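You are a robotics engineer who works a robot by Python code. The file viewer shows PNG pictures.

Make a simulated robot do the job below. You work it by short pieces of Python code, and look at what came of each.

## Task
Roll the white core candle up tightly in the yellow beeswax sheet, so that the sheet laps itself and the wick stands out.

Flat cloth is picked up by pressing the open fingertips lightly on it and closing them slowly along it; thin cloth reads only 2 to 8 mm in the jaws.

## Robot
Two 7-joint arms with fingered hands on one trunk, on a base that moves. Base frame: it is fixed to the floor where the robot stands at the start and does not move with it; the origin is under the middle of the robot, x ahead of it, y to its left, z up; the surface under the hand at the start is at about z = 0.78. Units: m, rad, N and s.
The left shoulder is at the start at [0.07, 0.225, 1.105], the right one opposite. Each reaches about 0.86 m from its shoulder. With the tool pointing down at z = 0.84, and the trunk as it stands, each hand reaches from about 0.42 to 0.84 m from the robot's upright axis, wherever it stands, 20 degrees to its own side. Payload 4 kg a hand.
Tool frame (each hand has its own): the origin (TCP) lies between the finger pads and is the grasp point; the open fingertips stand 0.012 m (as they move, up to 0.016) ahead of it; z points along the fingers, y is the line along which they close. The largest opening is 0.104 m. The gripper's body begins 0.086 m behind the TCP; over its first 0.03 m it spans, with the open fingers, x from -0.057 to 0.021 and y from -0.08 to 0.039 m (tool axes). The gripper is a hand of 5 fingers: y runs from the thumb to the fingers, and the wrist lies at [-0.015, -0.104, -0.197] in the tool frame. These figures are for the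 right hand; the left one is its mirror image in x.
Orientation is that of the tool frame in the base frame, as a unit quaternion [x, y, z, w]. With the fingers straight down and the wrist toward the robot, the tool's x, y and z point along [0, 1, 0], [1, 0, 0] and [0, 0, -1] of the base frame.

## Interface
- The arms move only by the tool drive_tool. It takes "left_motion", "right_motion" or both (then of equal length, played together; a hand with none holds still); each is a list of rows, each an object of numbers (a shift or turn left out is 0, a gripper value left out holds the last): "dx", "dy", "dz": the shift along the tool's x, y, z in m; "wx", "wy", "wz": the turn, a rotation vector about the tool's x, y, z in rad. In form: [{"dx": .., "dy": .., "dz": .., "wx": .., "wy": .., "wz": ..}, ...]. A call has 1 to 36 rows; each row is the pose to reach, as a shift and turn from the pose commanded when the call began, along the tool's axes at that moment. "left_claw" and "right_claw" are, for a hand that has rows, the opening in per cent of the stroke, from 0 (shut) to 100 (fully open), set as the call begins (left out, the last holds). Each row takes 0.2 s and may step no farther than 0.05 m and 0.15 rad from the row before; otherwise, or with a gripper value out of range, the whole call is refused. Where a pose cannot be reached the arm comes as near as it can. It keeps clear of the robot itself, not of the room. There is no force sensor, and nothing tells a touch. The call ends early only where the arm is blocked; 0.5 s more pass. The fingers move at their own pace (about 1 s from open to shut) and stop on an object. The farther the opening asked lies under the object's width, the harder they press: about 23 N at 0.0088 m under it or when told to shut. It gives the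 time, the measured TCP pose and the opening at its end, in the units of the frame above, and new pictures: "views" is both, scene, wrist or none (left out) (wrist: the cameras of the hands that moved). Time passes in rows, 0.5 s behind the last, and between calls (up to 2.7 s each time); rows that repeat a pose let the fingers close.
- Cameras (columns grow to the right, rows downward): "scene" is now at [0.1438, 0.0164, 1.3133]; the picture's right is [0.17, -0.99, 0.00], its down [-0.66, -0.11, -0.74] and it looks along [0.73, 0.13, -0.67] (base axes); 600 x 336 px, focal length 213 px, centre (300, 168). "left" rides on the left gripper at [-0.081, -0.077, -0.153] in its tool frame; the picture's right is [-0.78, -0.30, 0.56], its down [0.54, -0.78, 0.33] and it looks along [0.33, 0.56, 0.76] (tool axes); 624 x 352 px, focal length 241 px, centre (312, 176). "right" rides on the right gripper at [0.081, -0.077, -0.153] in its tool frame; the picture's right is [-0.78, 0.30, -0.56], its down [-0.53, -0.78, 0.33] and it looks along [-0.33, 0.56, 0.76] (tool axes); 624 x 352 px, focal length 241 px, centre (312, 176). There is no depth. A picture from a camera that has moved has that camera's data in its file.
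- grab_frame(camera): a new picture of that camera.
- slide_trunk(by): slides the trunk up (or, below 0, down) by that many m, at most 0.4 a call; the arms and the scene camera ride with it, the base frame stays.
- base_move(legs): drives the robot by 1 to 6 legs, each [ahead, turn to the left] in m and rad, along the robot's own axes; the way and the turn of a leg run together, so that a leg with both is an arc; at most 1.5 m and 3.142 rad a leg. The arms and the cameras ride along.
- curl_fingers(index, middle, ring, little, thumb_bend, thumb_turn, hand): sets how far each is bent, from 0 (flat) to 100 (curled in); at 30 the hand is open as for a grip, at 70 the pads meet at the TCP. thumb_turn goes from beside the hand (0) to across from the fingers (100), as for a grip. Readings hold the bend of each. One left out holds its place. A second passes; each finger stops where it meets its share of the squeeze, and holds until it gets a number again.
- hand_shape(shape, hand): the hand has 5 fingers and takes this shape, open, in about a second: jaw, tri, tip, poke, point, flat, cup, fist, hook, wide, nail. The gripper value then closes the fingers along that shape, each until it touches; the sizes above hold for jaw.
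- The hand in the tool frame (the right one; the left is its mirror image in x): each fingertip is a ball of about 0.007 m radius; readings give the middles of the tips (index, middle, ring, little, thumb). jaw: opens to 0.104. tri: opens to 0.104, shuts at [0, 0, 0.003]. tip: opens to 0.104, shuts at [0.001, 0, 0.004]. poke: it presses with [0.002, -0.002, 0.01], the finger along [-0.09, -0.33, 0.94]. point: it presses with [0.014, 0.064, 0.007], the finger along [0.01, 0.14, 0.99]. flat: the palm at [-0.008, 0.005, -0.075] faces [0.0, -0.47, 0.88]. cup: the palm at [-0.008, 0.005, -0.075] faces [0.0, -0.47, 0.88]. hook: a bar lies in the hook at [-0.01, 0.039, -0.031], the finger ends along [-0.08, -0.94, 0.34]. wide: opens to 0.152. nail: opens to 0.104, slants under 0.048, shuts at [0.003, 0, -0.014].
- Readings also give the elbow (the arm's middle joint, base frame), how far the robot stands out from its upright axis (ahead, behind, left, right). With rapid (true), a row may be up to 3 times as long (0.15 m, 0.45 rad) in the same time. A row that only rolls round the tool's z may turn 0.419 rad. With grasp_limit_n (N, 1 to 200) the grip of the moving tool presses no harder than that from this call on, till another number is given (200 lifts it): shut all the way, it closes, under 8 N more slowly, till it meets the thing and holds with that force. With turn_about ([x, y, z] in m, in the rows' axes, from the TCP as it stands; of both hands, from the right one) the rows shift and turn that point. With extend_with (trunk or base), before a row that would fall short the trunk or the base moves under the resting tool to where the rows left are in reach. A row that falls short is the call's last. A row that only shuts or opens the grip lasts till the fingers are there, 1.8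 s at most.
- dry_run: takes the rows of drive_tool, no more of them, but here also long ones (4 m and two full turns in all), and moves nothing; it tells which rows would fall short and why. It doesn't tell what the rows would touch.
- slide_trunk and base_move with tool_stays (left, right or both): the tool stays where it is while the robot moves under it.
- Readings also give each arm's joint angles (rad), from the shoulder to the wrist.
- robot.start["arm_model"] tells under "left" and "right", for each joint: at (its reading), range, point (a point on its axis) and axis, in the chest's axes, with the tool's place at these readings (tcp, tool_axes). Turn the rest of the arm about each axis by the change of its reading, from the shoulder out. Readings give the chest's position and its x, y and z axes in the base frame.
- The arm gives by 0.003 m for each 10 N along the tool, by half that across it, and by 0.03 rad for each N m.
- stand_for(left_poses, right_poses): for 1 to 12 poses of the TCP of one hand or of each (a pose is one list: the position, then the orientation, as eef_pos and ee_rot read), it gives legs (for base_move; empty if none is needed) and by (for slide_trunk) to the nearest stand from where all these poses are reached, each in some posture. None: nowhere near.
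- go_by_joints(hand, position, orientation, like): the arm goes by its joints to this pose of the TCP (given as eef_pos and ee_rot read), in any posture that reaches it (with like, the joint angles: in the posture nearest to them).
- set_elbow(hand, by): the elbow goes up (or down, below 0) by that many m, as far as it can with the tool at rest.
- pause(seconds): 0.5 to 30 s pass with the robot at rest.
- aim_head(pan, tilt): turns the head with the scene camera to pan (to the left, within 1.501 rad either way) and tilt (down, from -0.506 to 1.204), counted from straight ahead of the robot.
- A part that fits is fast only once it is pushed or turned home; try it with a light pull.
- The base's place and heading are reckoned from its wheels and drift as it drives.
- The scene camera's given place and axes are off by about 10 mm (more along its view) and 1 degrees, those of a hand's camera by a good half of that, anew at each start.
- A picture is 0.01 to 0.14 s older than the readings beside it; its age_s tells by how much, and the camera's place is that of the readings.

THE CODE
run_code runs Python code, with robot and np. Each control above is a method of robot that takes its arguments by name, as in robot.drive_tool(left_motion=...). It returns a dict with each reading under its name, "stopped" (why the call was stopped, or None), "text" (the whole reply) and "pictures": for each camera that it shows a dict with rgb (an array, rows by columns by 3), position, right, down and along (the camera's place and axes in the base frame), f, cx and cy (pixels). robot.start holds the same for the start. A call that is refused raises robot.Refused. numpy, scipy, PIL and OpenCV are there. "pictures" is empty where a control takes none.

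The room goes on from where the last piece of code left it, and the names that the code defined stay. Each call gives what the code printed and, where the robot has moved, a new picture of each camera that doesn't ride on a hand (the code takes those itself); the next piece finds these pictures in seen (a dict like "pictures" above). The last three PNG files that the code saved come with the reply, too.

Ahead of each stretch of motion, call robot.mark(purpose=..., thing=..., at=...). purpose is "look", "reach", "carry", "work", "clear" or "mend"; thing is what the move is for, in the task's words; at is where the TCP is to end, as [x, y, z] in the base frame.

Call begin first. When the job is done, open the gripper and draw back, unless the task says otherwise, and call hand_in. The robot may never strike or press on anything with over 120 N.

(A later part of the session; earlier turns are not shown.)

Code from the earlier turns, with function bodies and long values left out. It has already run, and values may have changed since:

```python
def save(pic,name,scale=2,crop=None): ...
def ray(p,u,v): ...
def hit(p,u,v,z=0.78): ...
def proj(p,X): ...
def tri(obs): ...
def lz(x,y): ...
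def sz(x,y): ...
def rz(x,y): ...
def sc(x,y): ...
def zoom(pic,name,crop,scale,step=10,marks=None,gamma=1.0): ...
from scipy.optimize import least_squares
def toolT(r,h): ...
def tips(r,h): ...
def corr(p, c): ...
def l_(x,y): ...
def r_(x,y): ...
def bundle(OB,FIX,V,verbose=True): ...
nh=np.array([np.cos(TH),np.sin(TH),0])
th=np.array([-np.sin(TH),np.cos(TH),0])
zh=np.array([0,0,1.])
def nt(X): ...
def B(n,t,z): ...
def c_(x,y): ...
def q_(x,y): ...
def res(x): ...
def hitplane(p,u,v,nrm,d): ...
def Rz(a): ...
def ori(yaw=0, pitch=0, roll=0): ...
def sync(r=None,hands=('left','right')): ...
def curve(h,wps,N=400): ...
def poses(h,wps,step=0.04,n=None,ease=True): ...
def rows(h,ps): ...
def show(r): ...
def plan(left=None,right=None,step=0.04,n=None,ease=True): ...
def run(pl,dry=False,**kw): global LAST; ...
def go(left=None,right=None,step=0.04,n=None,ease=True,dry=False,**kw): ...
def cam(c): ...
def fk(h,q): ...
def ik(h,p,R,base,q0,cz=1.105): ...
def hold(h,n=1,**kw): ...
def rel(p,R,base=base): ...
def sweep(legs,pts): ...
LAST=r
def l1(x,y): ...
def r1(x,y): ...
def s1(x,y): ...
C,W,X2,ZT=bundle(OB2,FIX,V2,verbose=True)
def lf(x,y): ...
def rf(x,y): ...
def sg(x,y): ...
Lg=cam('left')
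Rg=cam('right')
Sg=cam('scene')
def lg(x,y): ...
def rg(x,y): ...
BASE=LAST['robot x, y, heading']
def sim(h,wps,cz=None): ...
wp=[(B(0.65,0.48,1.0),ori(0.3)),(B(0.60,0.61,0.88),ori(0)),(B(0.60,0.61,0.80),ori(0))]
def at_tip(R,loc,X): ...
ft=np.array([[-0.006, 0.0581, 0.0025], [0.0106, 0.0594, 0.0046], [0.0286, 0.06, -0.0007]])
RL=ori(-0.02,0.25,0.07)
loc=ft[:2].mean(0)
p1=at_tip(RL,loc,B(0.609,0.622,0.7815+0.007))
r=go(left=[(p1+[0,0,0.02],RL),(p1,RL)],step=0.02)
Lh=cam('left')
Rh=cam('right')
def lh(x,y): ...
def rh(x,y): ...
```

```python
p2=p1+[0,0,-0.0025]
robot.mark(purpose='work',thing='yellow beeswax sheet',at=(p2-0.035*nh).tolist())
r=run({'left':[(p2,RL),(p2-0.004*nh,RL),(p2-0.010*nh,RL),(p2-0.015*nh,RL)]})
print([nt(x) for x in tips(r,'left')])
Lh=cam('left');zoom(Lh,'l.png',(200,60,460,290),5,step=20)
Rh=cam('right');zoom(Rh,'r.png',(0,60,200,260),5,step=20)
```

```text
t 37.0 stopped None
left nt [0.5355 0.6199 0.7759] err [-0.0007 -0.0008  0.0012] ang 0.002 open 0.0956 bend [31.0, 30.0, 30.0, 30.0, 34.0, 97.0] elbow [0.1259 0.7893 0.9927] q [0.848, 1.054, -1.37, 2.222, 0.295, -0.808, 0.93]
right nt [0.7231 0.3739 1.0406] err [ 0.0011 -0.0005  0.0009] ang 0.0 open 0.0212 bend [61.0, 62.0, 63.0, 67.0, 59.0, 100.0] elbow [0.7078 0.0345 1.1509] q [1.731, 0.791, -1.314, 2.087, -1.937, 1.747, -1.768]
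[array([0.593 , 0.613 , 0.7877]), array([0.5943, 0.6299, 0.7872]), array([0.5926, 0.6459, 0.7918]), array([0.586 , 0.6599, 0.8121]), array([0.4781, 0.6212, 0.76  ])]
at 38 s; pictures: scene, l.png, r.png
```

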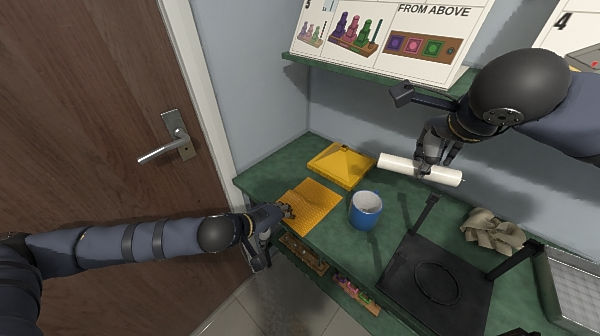

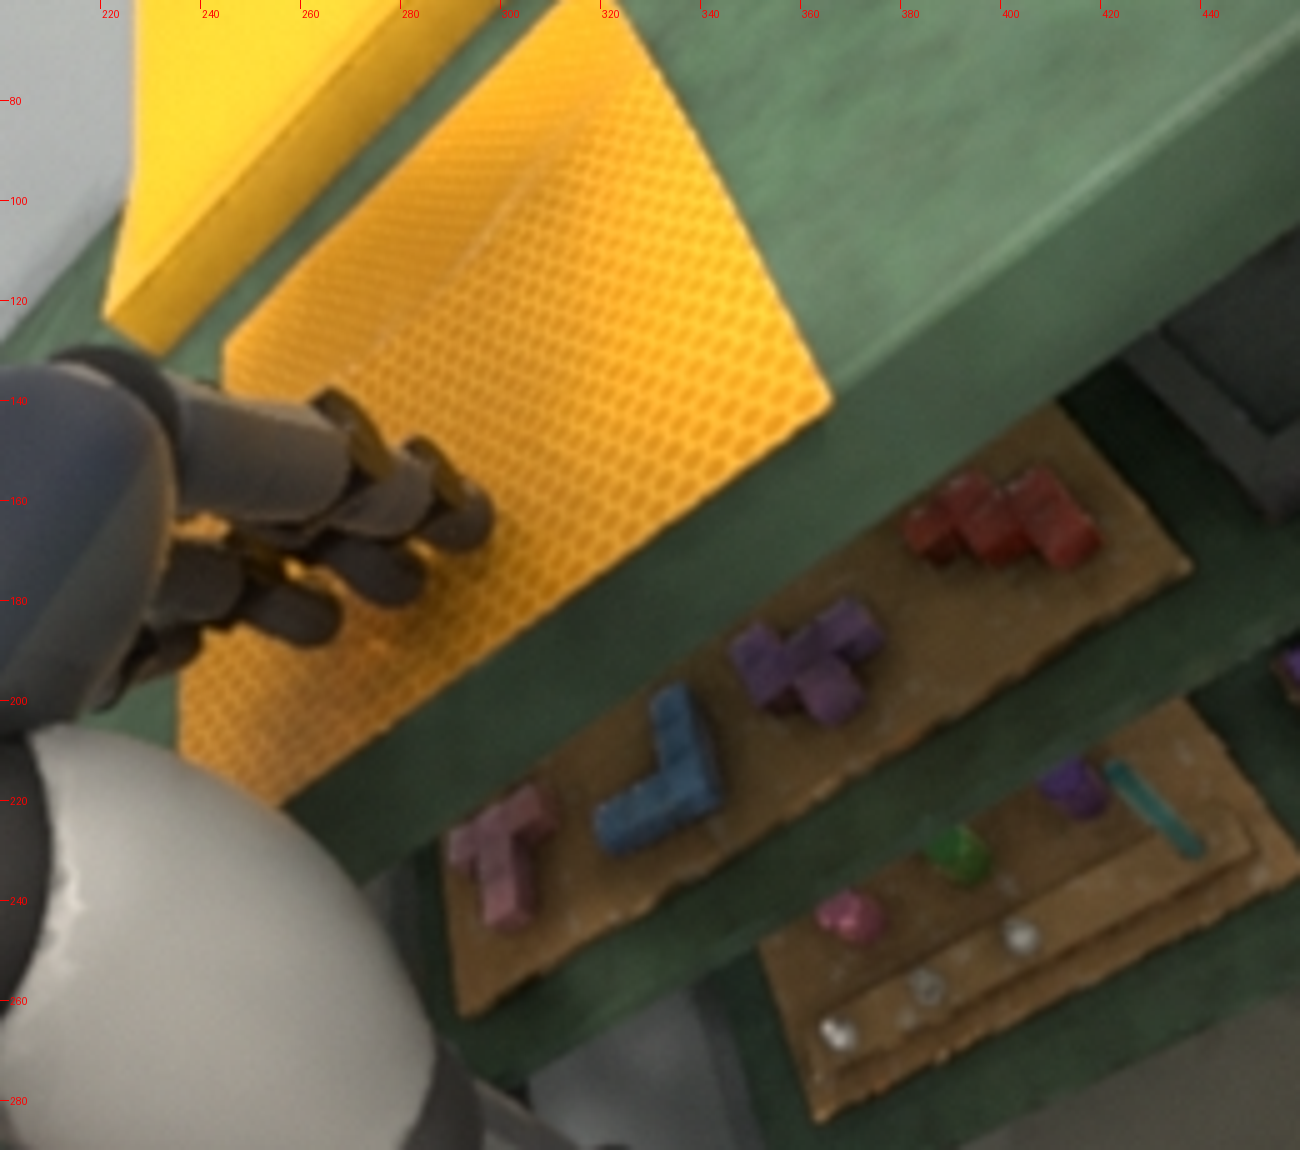

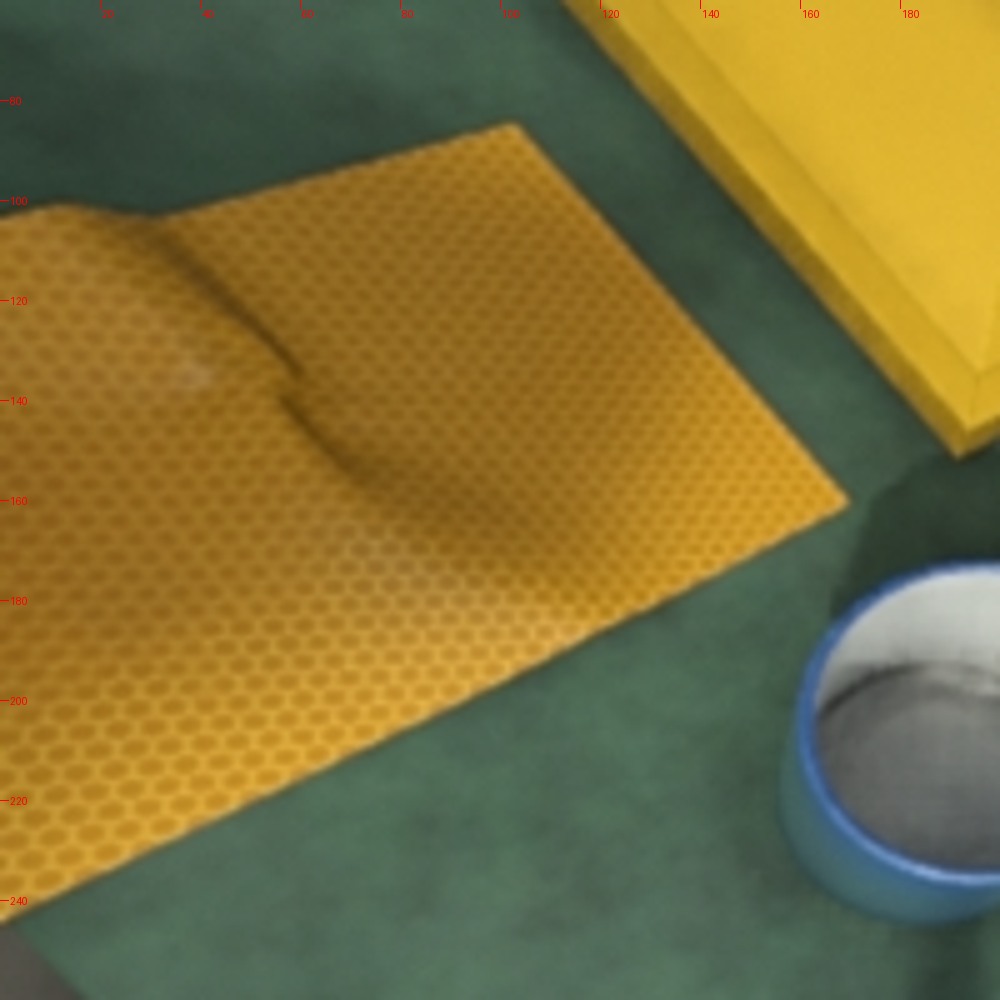

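```python
p3=p2-0.037*nh
r=run({'left':[(p2-0.021*nh,RL),(p2-0.030*nh,RL),(p2-0.036*nh,RL),(p3+[0,0,0.001],RL),(p3+[0,0,0.010],RL),(p3+[0,0,0.022]-0.005*nh,RL)]})
print([nt(x) for x in tips(r,'left')])
Lh=cam('left');zoom(Lh,'l.png',(200,60,460,290),5,step=20)
Rh=cam('right');zoom(Rh,'r.png',(0,60,200,260),5,step=20)
Sh=cam('scene');zoom(Sh,'s.png',(240,160,360,260),9,step=10)
```

```text
t 41.8 stopped None
left nt [0.5092 0.6193 0.797 ] err [-0.     -0.0013  0.0003] ang 0.002 open 0.0985 bend [30.0, 30.0, 30.0, 30.0, 34.0, 97.0] elbow [0.1004 0.7926 1.0105] q [0.876, 1.15, -1.379, 2.334, 0.316, -0.826, 0.951]
right nt [0.723  0.374  1.0407] err [ 0.0011 -0.0004  0.001 ] ang 0.0 open 0.0225 bend [61.0, 62.0, 63.0, 67.0, 58.0, 100.0] elbow [0.7098 0.0332 1.1505] q [1.733, 0.789, -1.314, 2.086, -1.936, 1.749, -1.77]
[array([0.5674, 0.6124, 0.8088]), array([0.5681, 0.63  , 0.8087]), array([0.5663, 0.6454, 0.8129]), array([0.5596, 0.6594, 0.8332]), array([0.4518, 0.6206, 0.7811])]
at 42 s; pictures: scene, l.png, r.png, s.png
```

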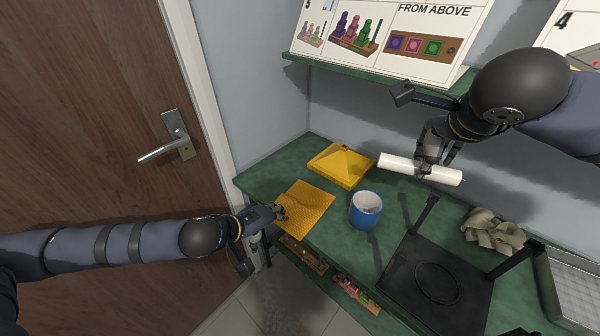

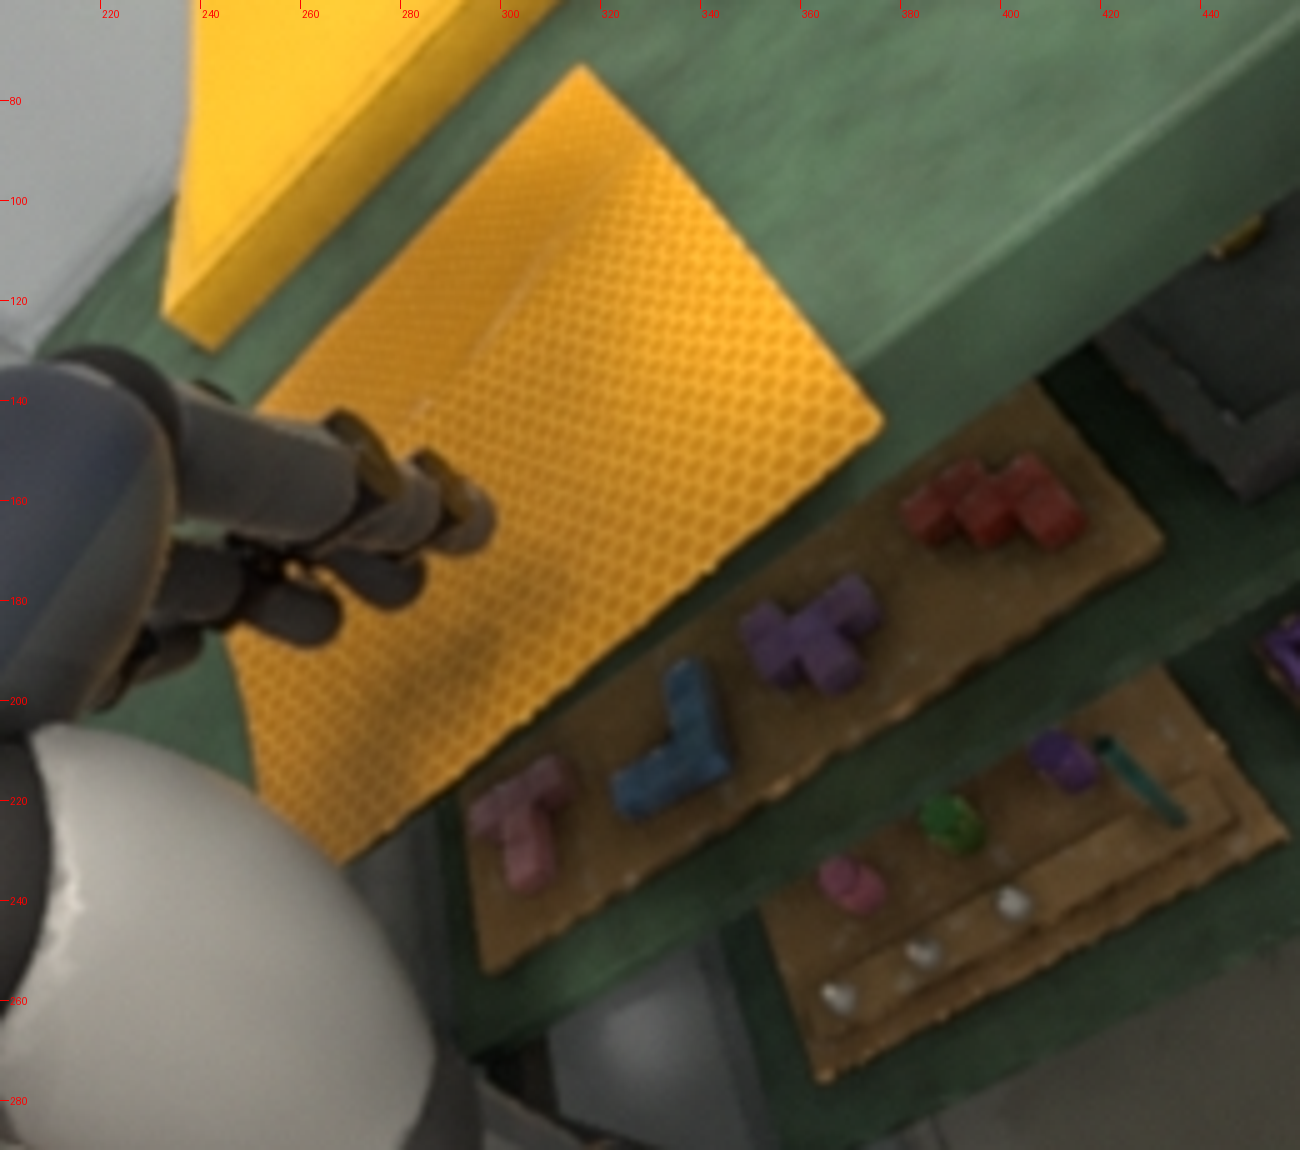

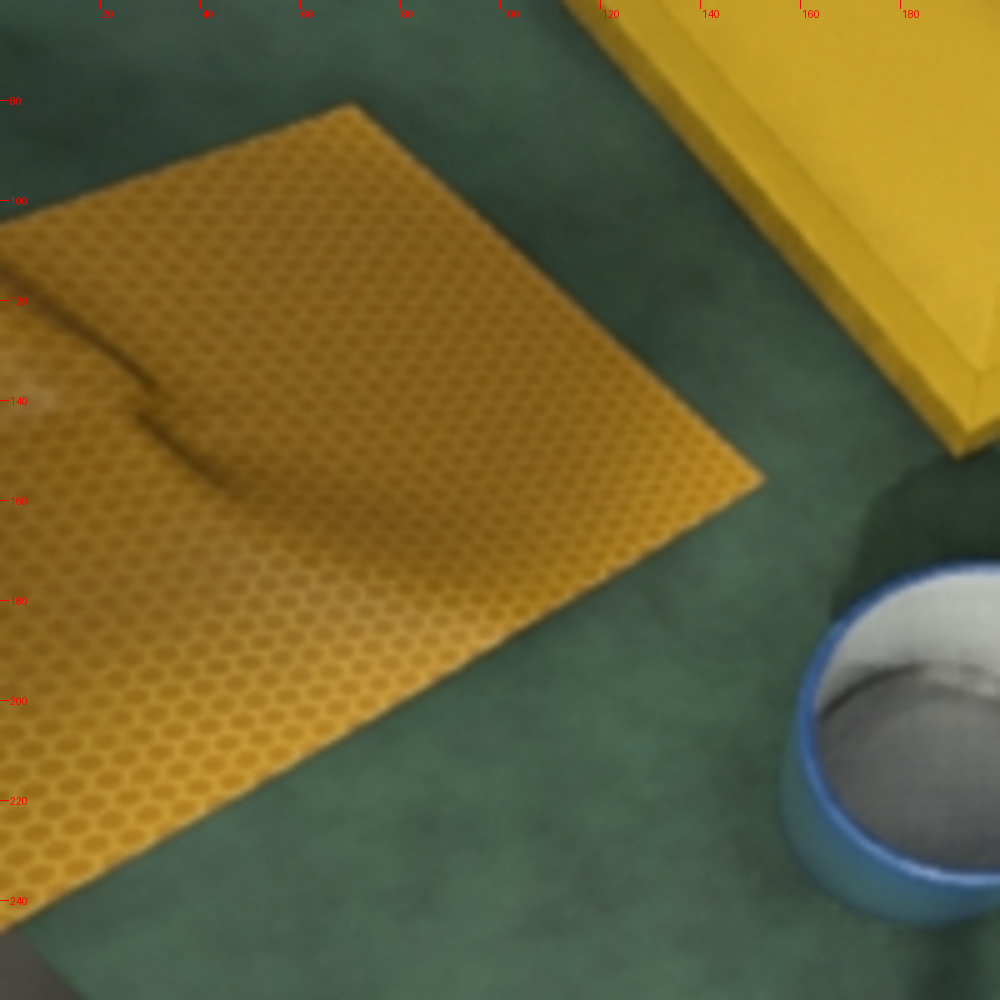

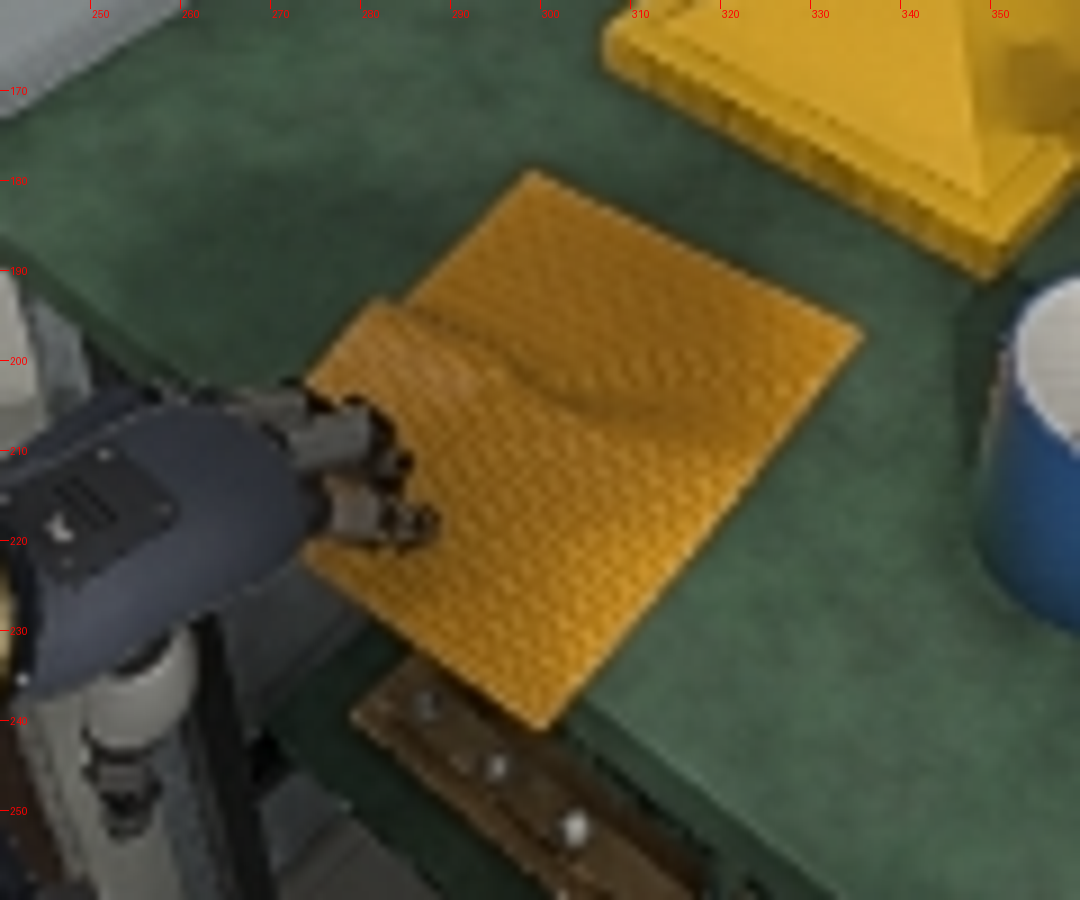

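```python
def lh(x,y): return (Lh,200+x/5,60+y/5)
def rh(x,y): return (Rh,x/5,60+y/5)
def sh(x,y): return (Sh,240+x/9,160+y/9)
ZS=0.781
for k,o in {'NR':[lh(887,425),sh(541,733)],'FR':[lh(581,62),rh(768,479),sh(866,334)],'FL':[rh(353,102),sh(531,168)]}.items():
    X,e=tri(o);print(k,nt(X),e,[nt(hit(*a,ZS)) for a in o])
print('near edge',[nt(hit(*a,ZS)) for a in (lh(887,425),lh(620,648),lh(345,864),sh(303,563))])
print('right edge',[nt(hit(*a,ZS)) for a in (rh(0,933),rh(400,702),lh(850,372))])
print('left edge',[nt(hit(*a,ZS)) for a in (rh(0,222),lh(257,785),lh(226,640),sh(305,385))])
print('table edge',[nt(hit(*a,0.779)) for a in (lh(858,370),lh(1290,25))])
print('ridge',[nt(hit(*a,0.793)) for a in (sh(378,298),sh(490,362),sh(560,405),sh(680,425))])
```

```text
NR [0.5503 0.5461 0.7786] [array([-0.7,  0.1]), array([0.1, 0.2])] [array([0.5472, 0.5453, 0.781 ]), array([0.5496, 0.5458, 0.781 ])]
FR [0.7447 0.5627 0.7834] [array([ 0.1, -0.3]), array([0.5, 0.1]), array([-0.3,  0. ])] [array([0.7503, 0.5635, 0.781 ]), array([0.7449, 0.5639, 0.781 ]), array([0.7473, 0.563 , 0.781 ])]
FL [0.7239 0.7078 0.7901] [array([0.2, 0.3]), array([-0.1, -0.1])] [array([0.7263, 0.7147, 0.781 ]), array([0.7307, 0.7137, 0.781 ])]
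near edge [array([0.5472, 0.5453, 0.781 ]), array([0.5423, 0.6035, 0.781 ]), array([0.5392, 0.6754, 0.781 ]), array([0.5428, 0.6451, 0.781 ])]
right edge [array([0.5619, 0.5472, 0.781 ]), array([0.6398, 0.5531, 0.781 ]), array([0.5635, 0.5458, 0.781 ])]
left edge [array([0.6464, 0.7043, 0.781 ]), array([0.5767, 0.7032, 0.781 ]), array([0.635 , 0.7179, 0.781 ]), array([0.5943, 0.6998, 0.781 ])]
table edge [array([0.5651, 0.5448, 0.779 ]), array([0.5671, 0.4656, 0.779 ])]
ridge [array([0.6339, 0.7017, 0.793 ]), array([0.639 , 0.6502, 0.793 ]), array([0.641 , 0.6189, 0.793 ]), array([0.6618, 0.5823, 0.793 ])]
at 42 s; pictures: none, as the robot has not moved
```

```python
robot.mark(purpose='reach',thing='near edge of the yellow beeswax sheet',at=B(0.44,0.62,0.77).tolist())
r=robot.hand_shape(shape='flat',hand='left');LAST=r;show(r);print(r['left_fingertips'])
Ri=cam('right');Si=cam('scene');Li=cam('left')
zoom(Ri,'r.png',(190,140,360,290),7,step=10)
zoom(Si,'s.png',(365,135,480,200),10,step=10)
zoom(Li,'l.png',(0,0,624,352),2,step=50,marks=[proj(Li,x) for x in tips(r,'left')])
```

```text
t 42.7 stopped None
left nt [0.5096 0.619  0.797 ] err [ 0.0004 -0.0016  0.0003] ang 0.003 open 0.0 bend [2.0, 2.0, 5.0, 5.0, 34.0, 19.0] elbow [0.1029 0.7936 1.0096] q [0.876, 1.15, -1.381, 2.334, 0.316, -0.826, 0.949]
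right nt [0.7232 0.3739 1.0405] err [ 0.0012 -0.0005  0.0008] ang 0.0 open 0.0225 bend [61.0, 62.0, 63.0, 67.0, 58.0, 100.0] elbow [0.7098 0.0332 1.1505] q [1.733, 0.789, -1.314, 2.086, -1.936, 1.749, -1.77]
[[-0.0113, 0.0937, -0.019], [0.0098, 0.1039, -0.0178], [0.032, 0.0915, -0.0184], [0.053, 0.0718, -0.0309], [-0.0478, 0.0507, -0.0442]]
at 43 s; pictures: scene, r.png, s.png, l.png
```

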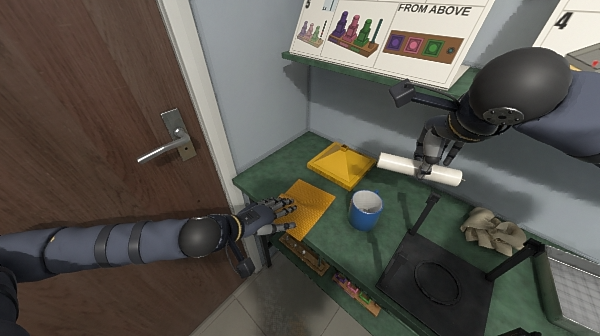

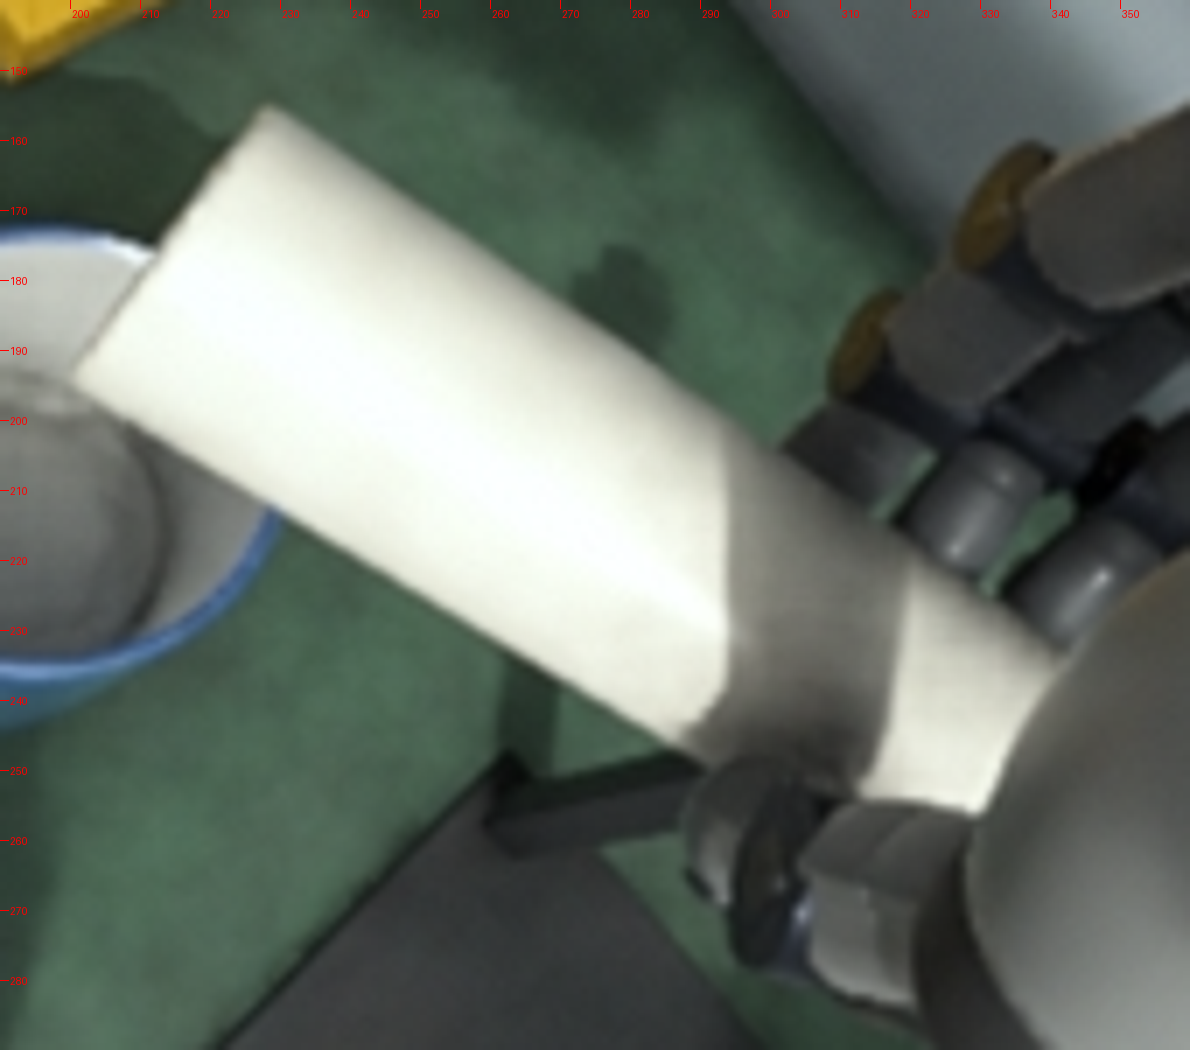

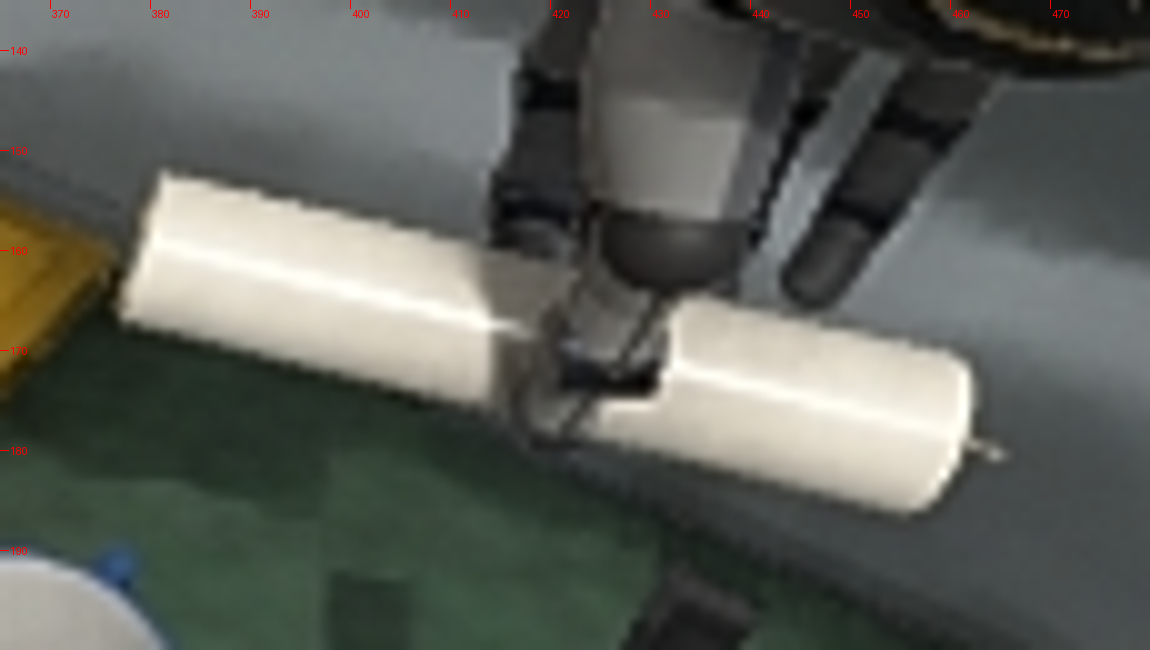

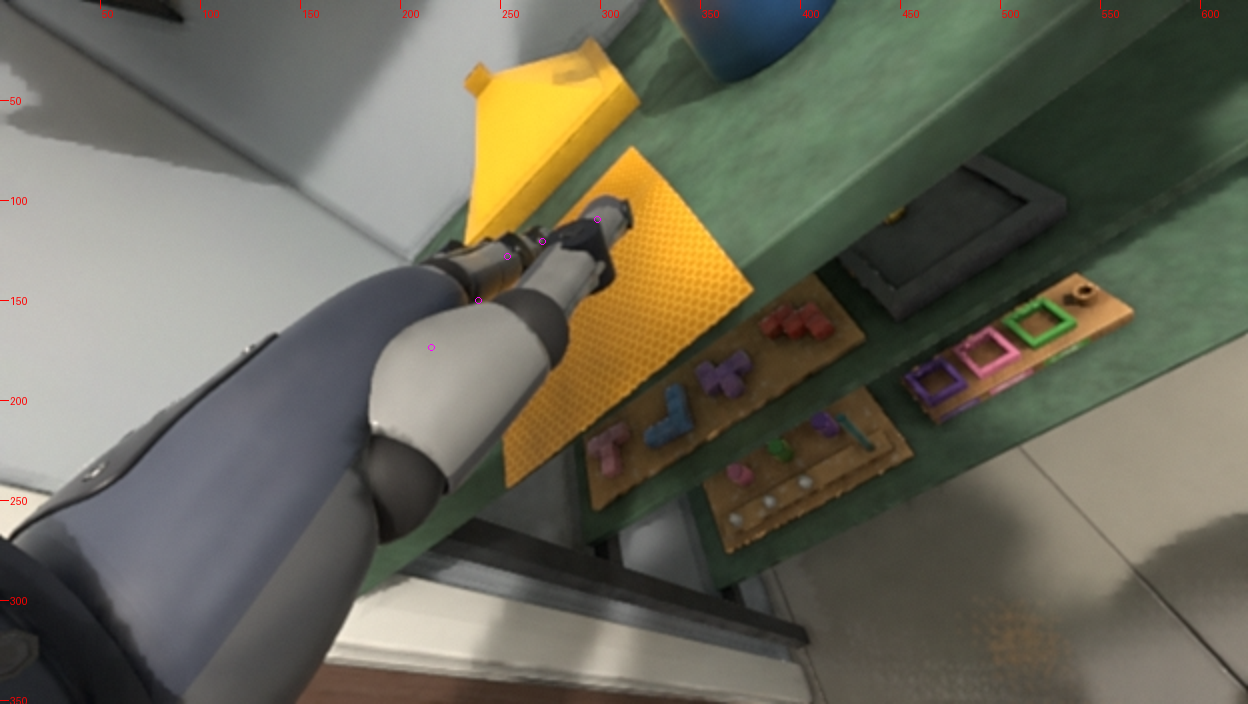

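```python
def ri(x,y): return (Ri,190+x/7,140+y/7)
def si(x,y): return (Si,365+x/10,135+y/10)
pT,RT=toolT(LAST,'right')
sil=[ri(272,103),ri(520,268),ri(780,446),ri(1060,652),ri(72,378),ri(380,567),ri(680,742),si(162,170),si(450,247),si(700,293),si(935,349),si(122,318),si(450,400),si(620,440),si(905,516)]
def cres(x):
    y,z,ay,az,r=x
    c=pT+RT@[0,y,z];d=RT@np.array([1,ay,az]);d/=np.linalg.norm(d);o=[]
    for p,u,v in sil:
        e=ray(p,u,v);m=np.cross(e,d);m/=np.linalg.norm(m);o.append(abs((c-p['position'])@m)-r)
    return o
s=least_squares(cres,[0,0.005,0,0,0.015]);print(s.x.round(4),np.round(s.fun,4))
cy_,cz_,ay,az,rc=s.x
d=RT@np.array([1,ay,az]);d/=np.linalg.norm(d);c=pT+RT@[0,cy_,cz_]
def along_axis(a):
    p,u,v=a;e=ray(p,u,v);A=np.array([d,-e]).T;k=np.linalg.lstsq(A,p['position']-c,rcond=None)[0];return round(k[0],4)
print('left end',[along_axis(a) for a in (ri(272,103),ri(72,378),si(162,170),si(122,318))],'right end',[along_axis(a) for a in (si(945,352),si(908,516))],'wick',along_axis(si(1003,457)))
print('NL',nt(hit(Li,253,243.5,ZS)),'NR',nt(hit(Li,376.7,144.7,ZS)))
```

```text
[-0.0037  0.0063  0.0442 -0.0112  0.0159] [ 0.0002  0.0007  0.0008 -0.0004  0.0003  0.0006  0.      0.0002 -0.0018
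  0.0004  0.     -0.0001 -0.0002 -0.0007  0.0001]
left end [np.float64(0.081), np.float64(0.0806), np.float64(0.0807), np.float64(0.0802)] right end [np.float64(-0.0631), np.float64(-0.066)] wick -0.0777
NL [0.5406 0.6992 0.781 ] NR [0.5483 0.5454 0.781 ]
at 43 s; pictures: none, as the robot has not moved
```

```python
PSI=0.07
sh_=Rz(PSI)@nh; wh=Rz(PSI)@th; O=B(0.548,0.5455,0)
def SW(s,w,z): return O+s*sh_+w*wh+z*zh
def sw(X): X=np.asarray(X);return np.array([(X-O)@sh_,(X-O)@wh,X[2]]).round(4)
RP=ori(PSI+0.044)
pP=SW(0.0605,0.064,0.8025)
MID=np.array([0.0098,0.1039,-0.0178])
RS=ori(PSI,0.49)
def LT(s,w,z,R=None): 
    R=RS if R is None else R
    return (at_tip(R,MID,SW(s,w,z)),R)
wr=[(B(0.66,0.46,1.01),ori(0.35)),(pP+[0,0,0.09],RP),(pP+[0,0,0.025],RP)]
wl=[LT(0.0,0.078,0.835,ori(PSI,0.35)),LT(-0.028,0.078,0.80),LT(-0.025,0.078,0.767)]
sim('right',wr);print();sim('left',wl)
pl=plan(left=wl,right=wr,step=0.03);print(len(pl['left']))
r=run(pl,dry=True)
```

```text
[0.6694 0.4419 1.0179] [ 1.72  0.54 -1.37  2.06 -1.99  1.82 -1.55] 0.0 elbow [0.712  0.1184 1.1544] wrist [0.5766 0.3914 1.2151]
[0.6365 0.5202 0.9821] [ 1.68  0.26 -1.46  1.87 -2.07  1.84 -1.38] 0.0 elbow [0.695  0.2104 1.1437] wrist [0.54   0.4774 1.1794]
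[0.6095 0.5969 0.9296] [ 1.6  -0.01 -1.55  1.58 -2.15  1.82 -1.27] 0.0 elbow [0.6558 0.2902 1.1184] wrist [0.5092 0.564  1.1269]
[0.6039 0.6136 0.859 ] [ 1.49 -0.08 -1.64  1.47 -2.24  1.75 -1.19] 0.0 elbow [0.64   0.3095 1.0804] wrist [0.5018 0.5868 1.0562]
[0.6039 0.6136 0.8275] [ 1.44 -0.09 -1.69  1.44 -2.28  1.71 -1.17] 0.0 elbow [0.6373 0.3099 1.0639] wrist [0.5018 0.5868 1.0248]

[0.4383 0.6058 0.7619] [ 0.46  1.32 -1.37  2.41 -0.49 -0.7   1.52] 0.0 elbow [0.0315 0.78   1.0181] wrist [0.2616 0.6084 0.8991]
[0.4352 0.606  0.7024] [ 0.32  1.22 -1.38  2.22 -0.89 -0.67  1.79] 0.0 elbow [0.0335 0.7679 0.9831] wrist [0.2496 0.6079 0.8273]
16
every row is in reach
left fingertips at the last pose, as now bent (base frame): [[0.651, 0.438, 0.764], [0.666, 0.458, 0.767], [0.66, 0.482, 0.761], [0.641, 0.507, 0.763], [0.596, 0.413, 0.765]]
right fingertips at the last pose, as now bent (base frame): [[0.766, 0.43, 0.825], [0.764, 0.414, 0.825], [0.76, 0.398, 0.828], [0.754, 0.383, 0.841], [0.725, 0.431, 0.826]]
at 43 s; pictures: scene
```

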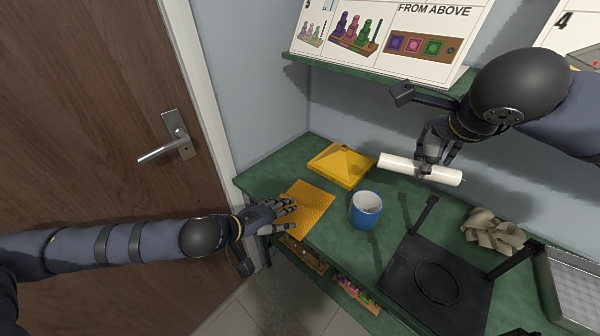

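```python
robot.mark(purpose='carry',thing='white core candle',at=pP.tolist())
r=run(pl)
Rj=cam('right');Sj=cam('scene');Lj=cam('left')
zoom(Rj,'r.png',(0,0,624,352),2,step=50)
zoom(Sj,'s.png',(220,130,380,270),7,step=10)
zoom(Lj,'l.png',(0,0,624,352),2,step=50)
print(sw(toolT(r,'right')[0]),[sw(x) for x in tips(r,'left')])
```

```text
t 46.5 stopped None
left nt [0.4344 0.6056 0.7015] err [-0.0008 -0.0004 -0.0009] ang 0.006 open 0.0 bend [1.0, 0.0, 1.0, 2.0, 32.0, 0.0] elbow [0.027  0.7612 0.9824] q [0.264, 1.222, -1.321, 2.21, -0.894, -0.641, 1.787]
right nt [0.603  0.6124 0.8291] err [-0.0009 -0.0012  0.0016] ang 0.003 open 0.0224 bend [61.0, 62.0, 63.0, 67.0, 59.0, 100.0] elbow [0.6372 0.3096 1.0711] q [1.464, -0.099, -1.707, 1.431, -2.248, 1.695, -1.161]
[0.0595 0.0629 0.8291] [array([-0.0362,  0.0563,  0.7639]), array([-0.0251,  0.0793,  0.769 ]), array([-0.0338,  0.1003,  0.7636]), array([-0.0593,  0.1217,  0.7654]), array([-0.0803,  0.0268,  0.7699])]
at 46 s; pictures: scene, r.png, s.png, l.png
```

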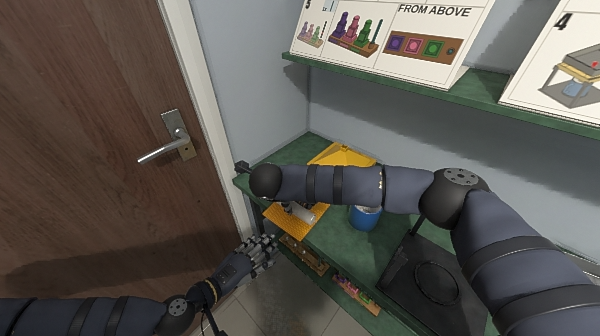

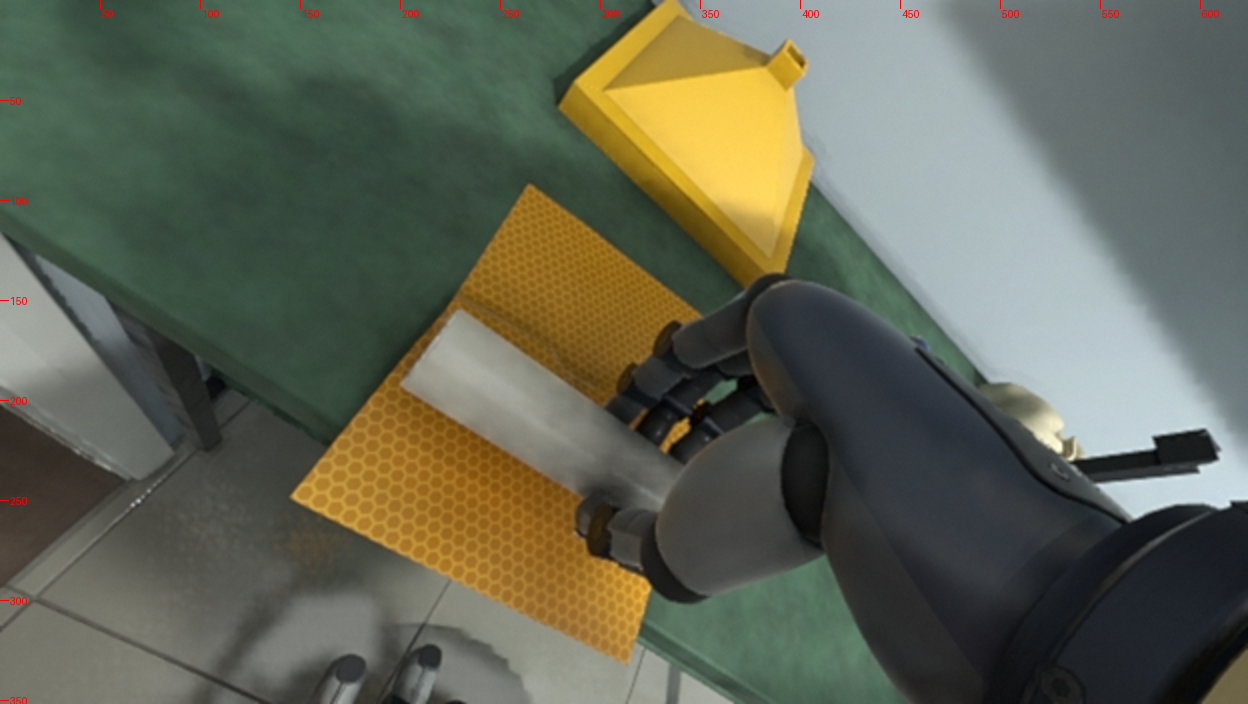

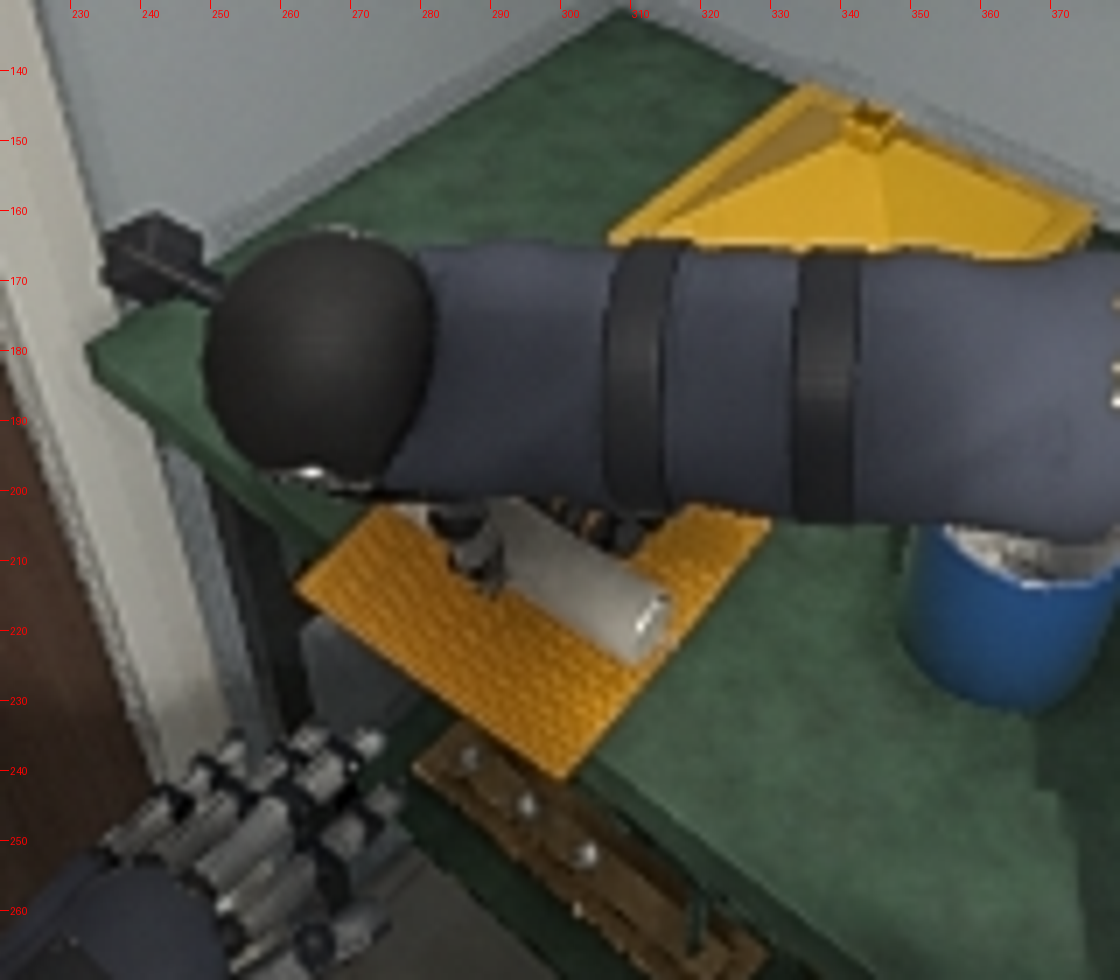

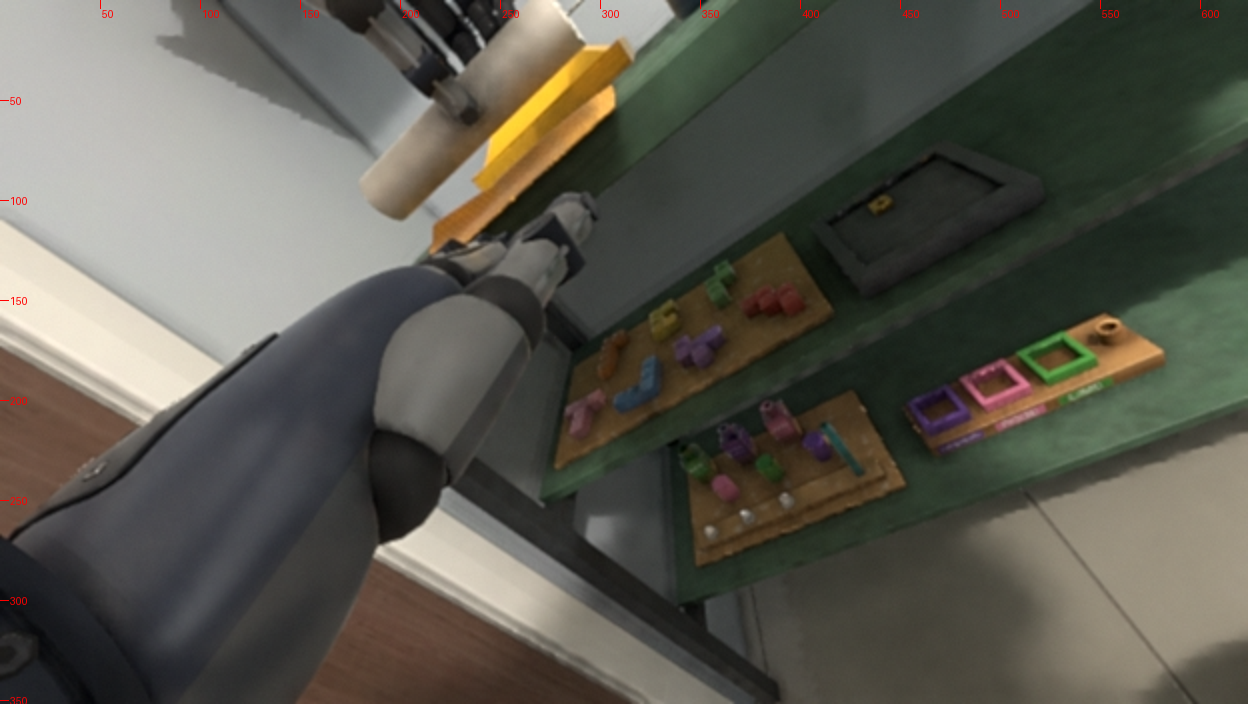

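```python
for k,(u,v) in {'NL':(289,496),'NR':(627,665),'Nmid':(460,582),'FL':(529,183),'L1':(400,362),'R1':(649,590),'farmid':(695,316)}.items(): print(k,sw(hit(Rj,u/2,v/2,ZS)))
print(sw(tri([(Rj,627/2,665/2),(Lj,615/2,107/2)])[0]),tri([(Rj,627/2,665/2),(Lj,615/2,107/2)])[1])
pT,RT=toolT(LAST,'right')
ends=[pT+RT@np.array([x,cy_+ay*x,cz_+az*x]) for x in (0.0805,-0.066,-0.078)]
print([sw(x) for x in ends])
zoom(Lj,'l.png',(170,0,340,140),7,step=10,marks=[proj(Lj,x) for x in ends]+[proj(Lj,SW(0,w,ZS)) for w in (0,0.075,0.15)])
```

```text
NL [0.0031 0.151  0.781 ]
NR [1.80e-03 4.00e-04 7.81e-01]
Nmid [0.0024 0.0839 0.781 ]
FL [0.1924 0.154  0.781 ]
L1 [0.0637 0.1494 0.781 ]
R1 [3.32e-02 2.00e-04 7.81e-01]
farmid [0.1945 0.025  0.781 ]
[ 1.900e-03 -5.000e-04  7.801e-01] [array([0.2, 0.1]), array([-0.1,  0.3])]
[array([0.0557, 0.1433, 0.8237]), array([ 0.0559, -0.0033,  0.8221]), array([ 0.0559, -0.0154,  0.822 ])]
at 46 s; pictures: l.png
```

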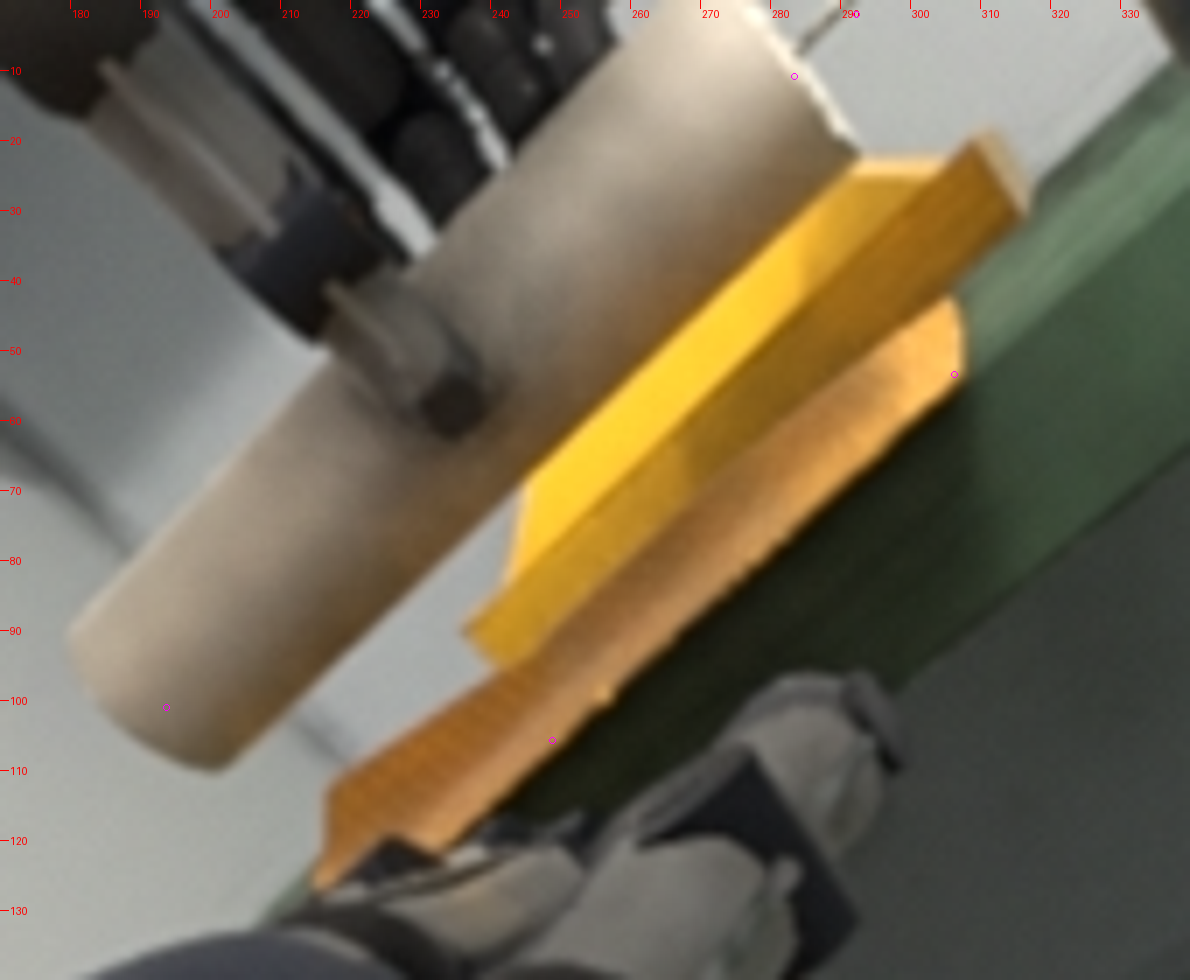

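```python
pP=SW(0.0635,0.066,0.8003)
r=go(right=[(pP,RP)],step=0.008)
print(sw(toolT(r,'right')[0]),r['right_fingertips'])
Rk=cam('right');Lk=cam('left')
zoom(Rk,'r.png',(120,80,400,350),4,step=20)
zoom(Lk,'l.png',(170,0,340,140),7,step=10)
```

```text
t 47.8 stopped None
left nt [0.4343 0.6058 0.7017] err [-0.0009 -0.0002 -0.0007] ang 0.006 open 0.0 bend [1.0, 0.0, 1.0, 2.0, 32.0, 0.0] elbow [0.0303 0.7607 0.9847] q [0.264, 1.223, -1.321, 2.213, -0.89, -0.641, 1.785]
right nt [0.6074 0.6159 0.801 ] err [0.0006 0.0001 0.0007] ang 0.001 open 0.0216 bend [62.0, 63.0, 63.0, 67.0, 59.0, 100.0] elbow [0.6336 0.3094 1.0407] q [1.37, -0.105, -1.682, 1.382, -2.349, 1.688, -1.197]
[0.0642 0.0661 0.801 ] [[0.0059, 0.017, 0.0031], [-0.0101, 0.0169, 0.0039], [-0.0269, 0.0164, 0.0003], [-0.0428, 0.0127, -0.0121], [0.0009, -0.0231, 0.0025]]
at 48 s; pictures: scene, r.png, l.png
```

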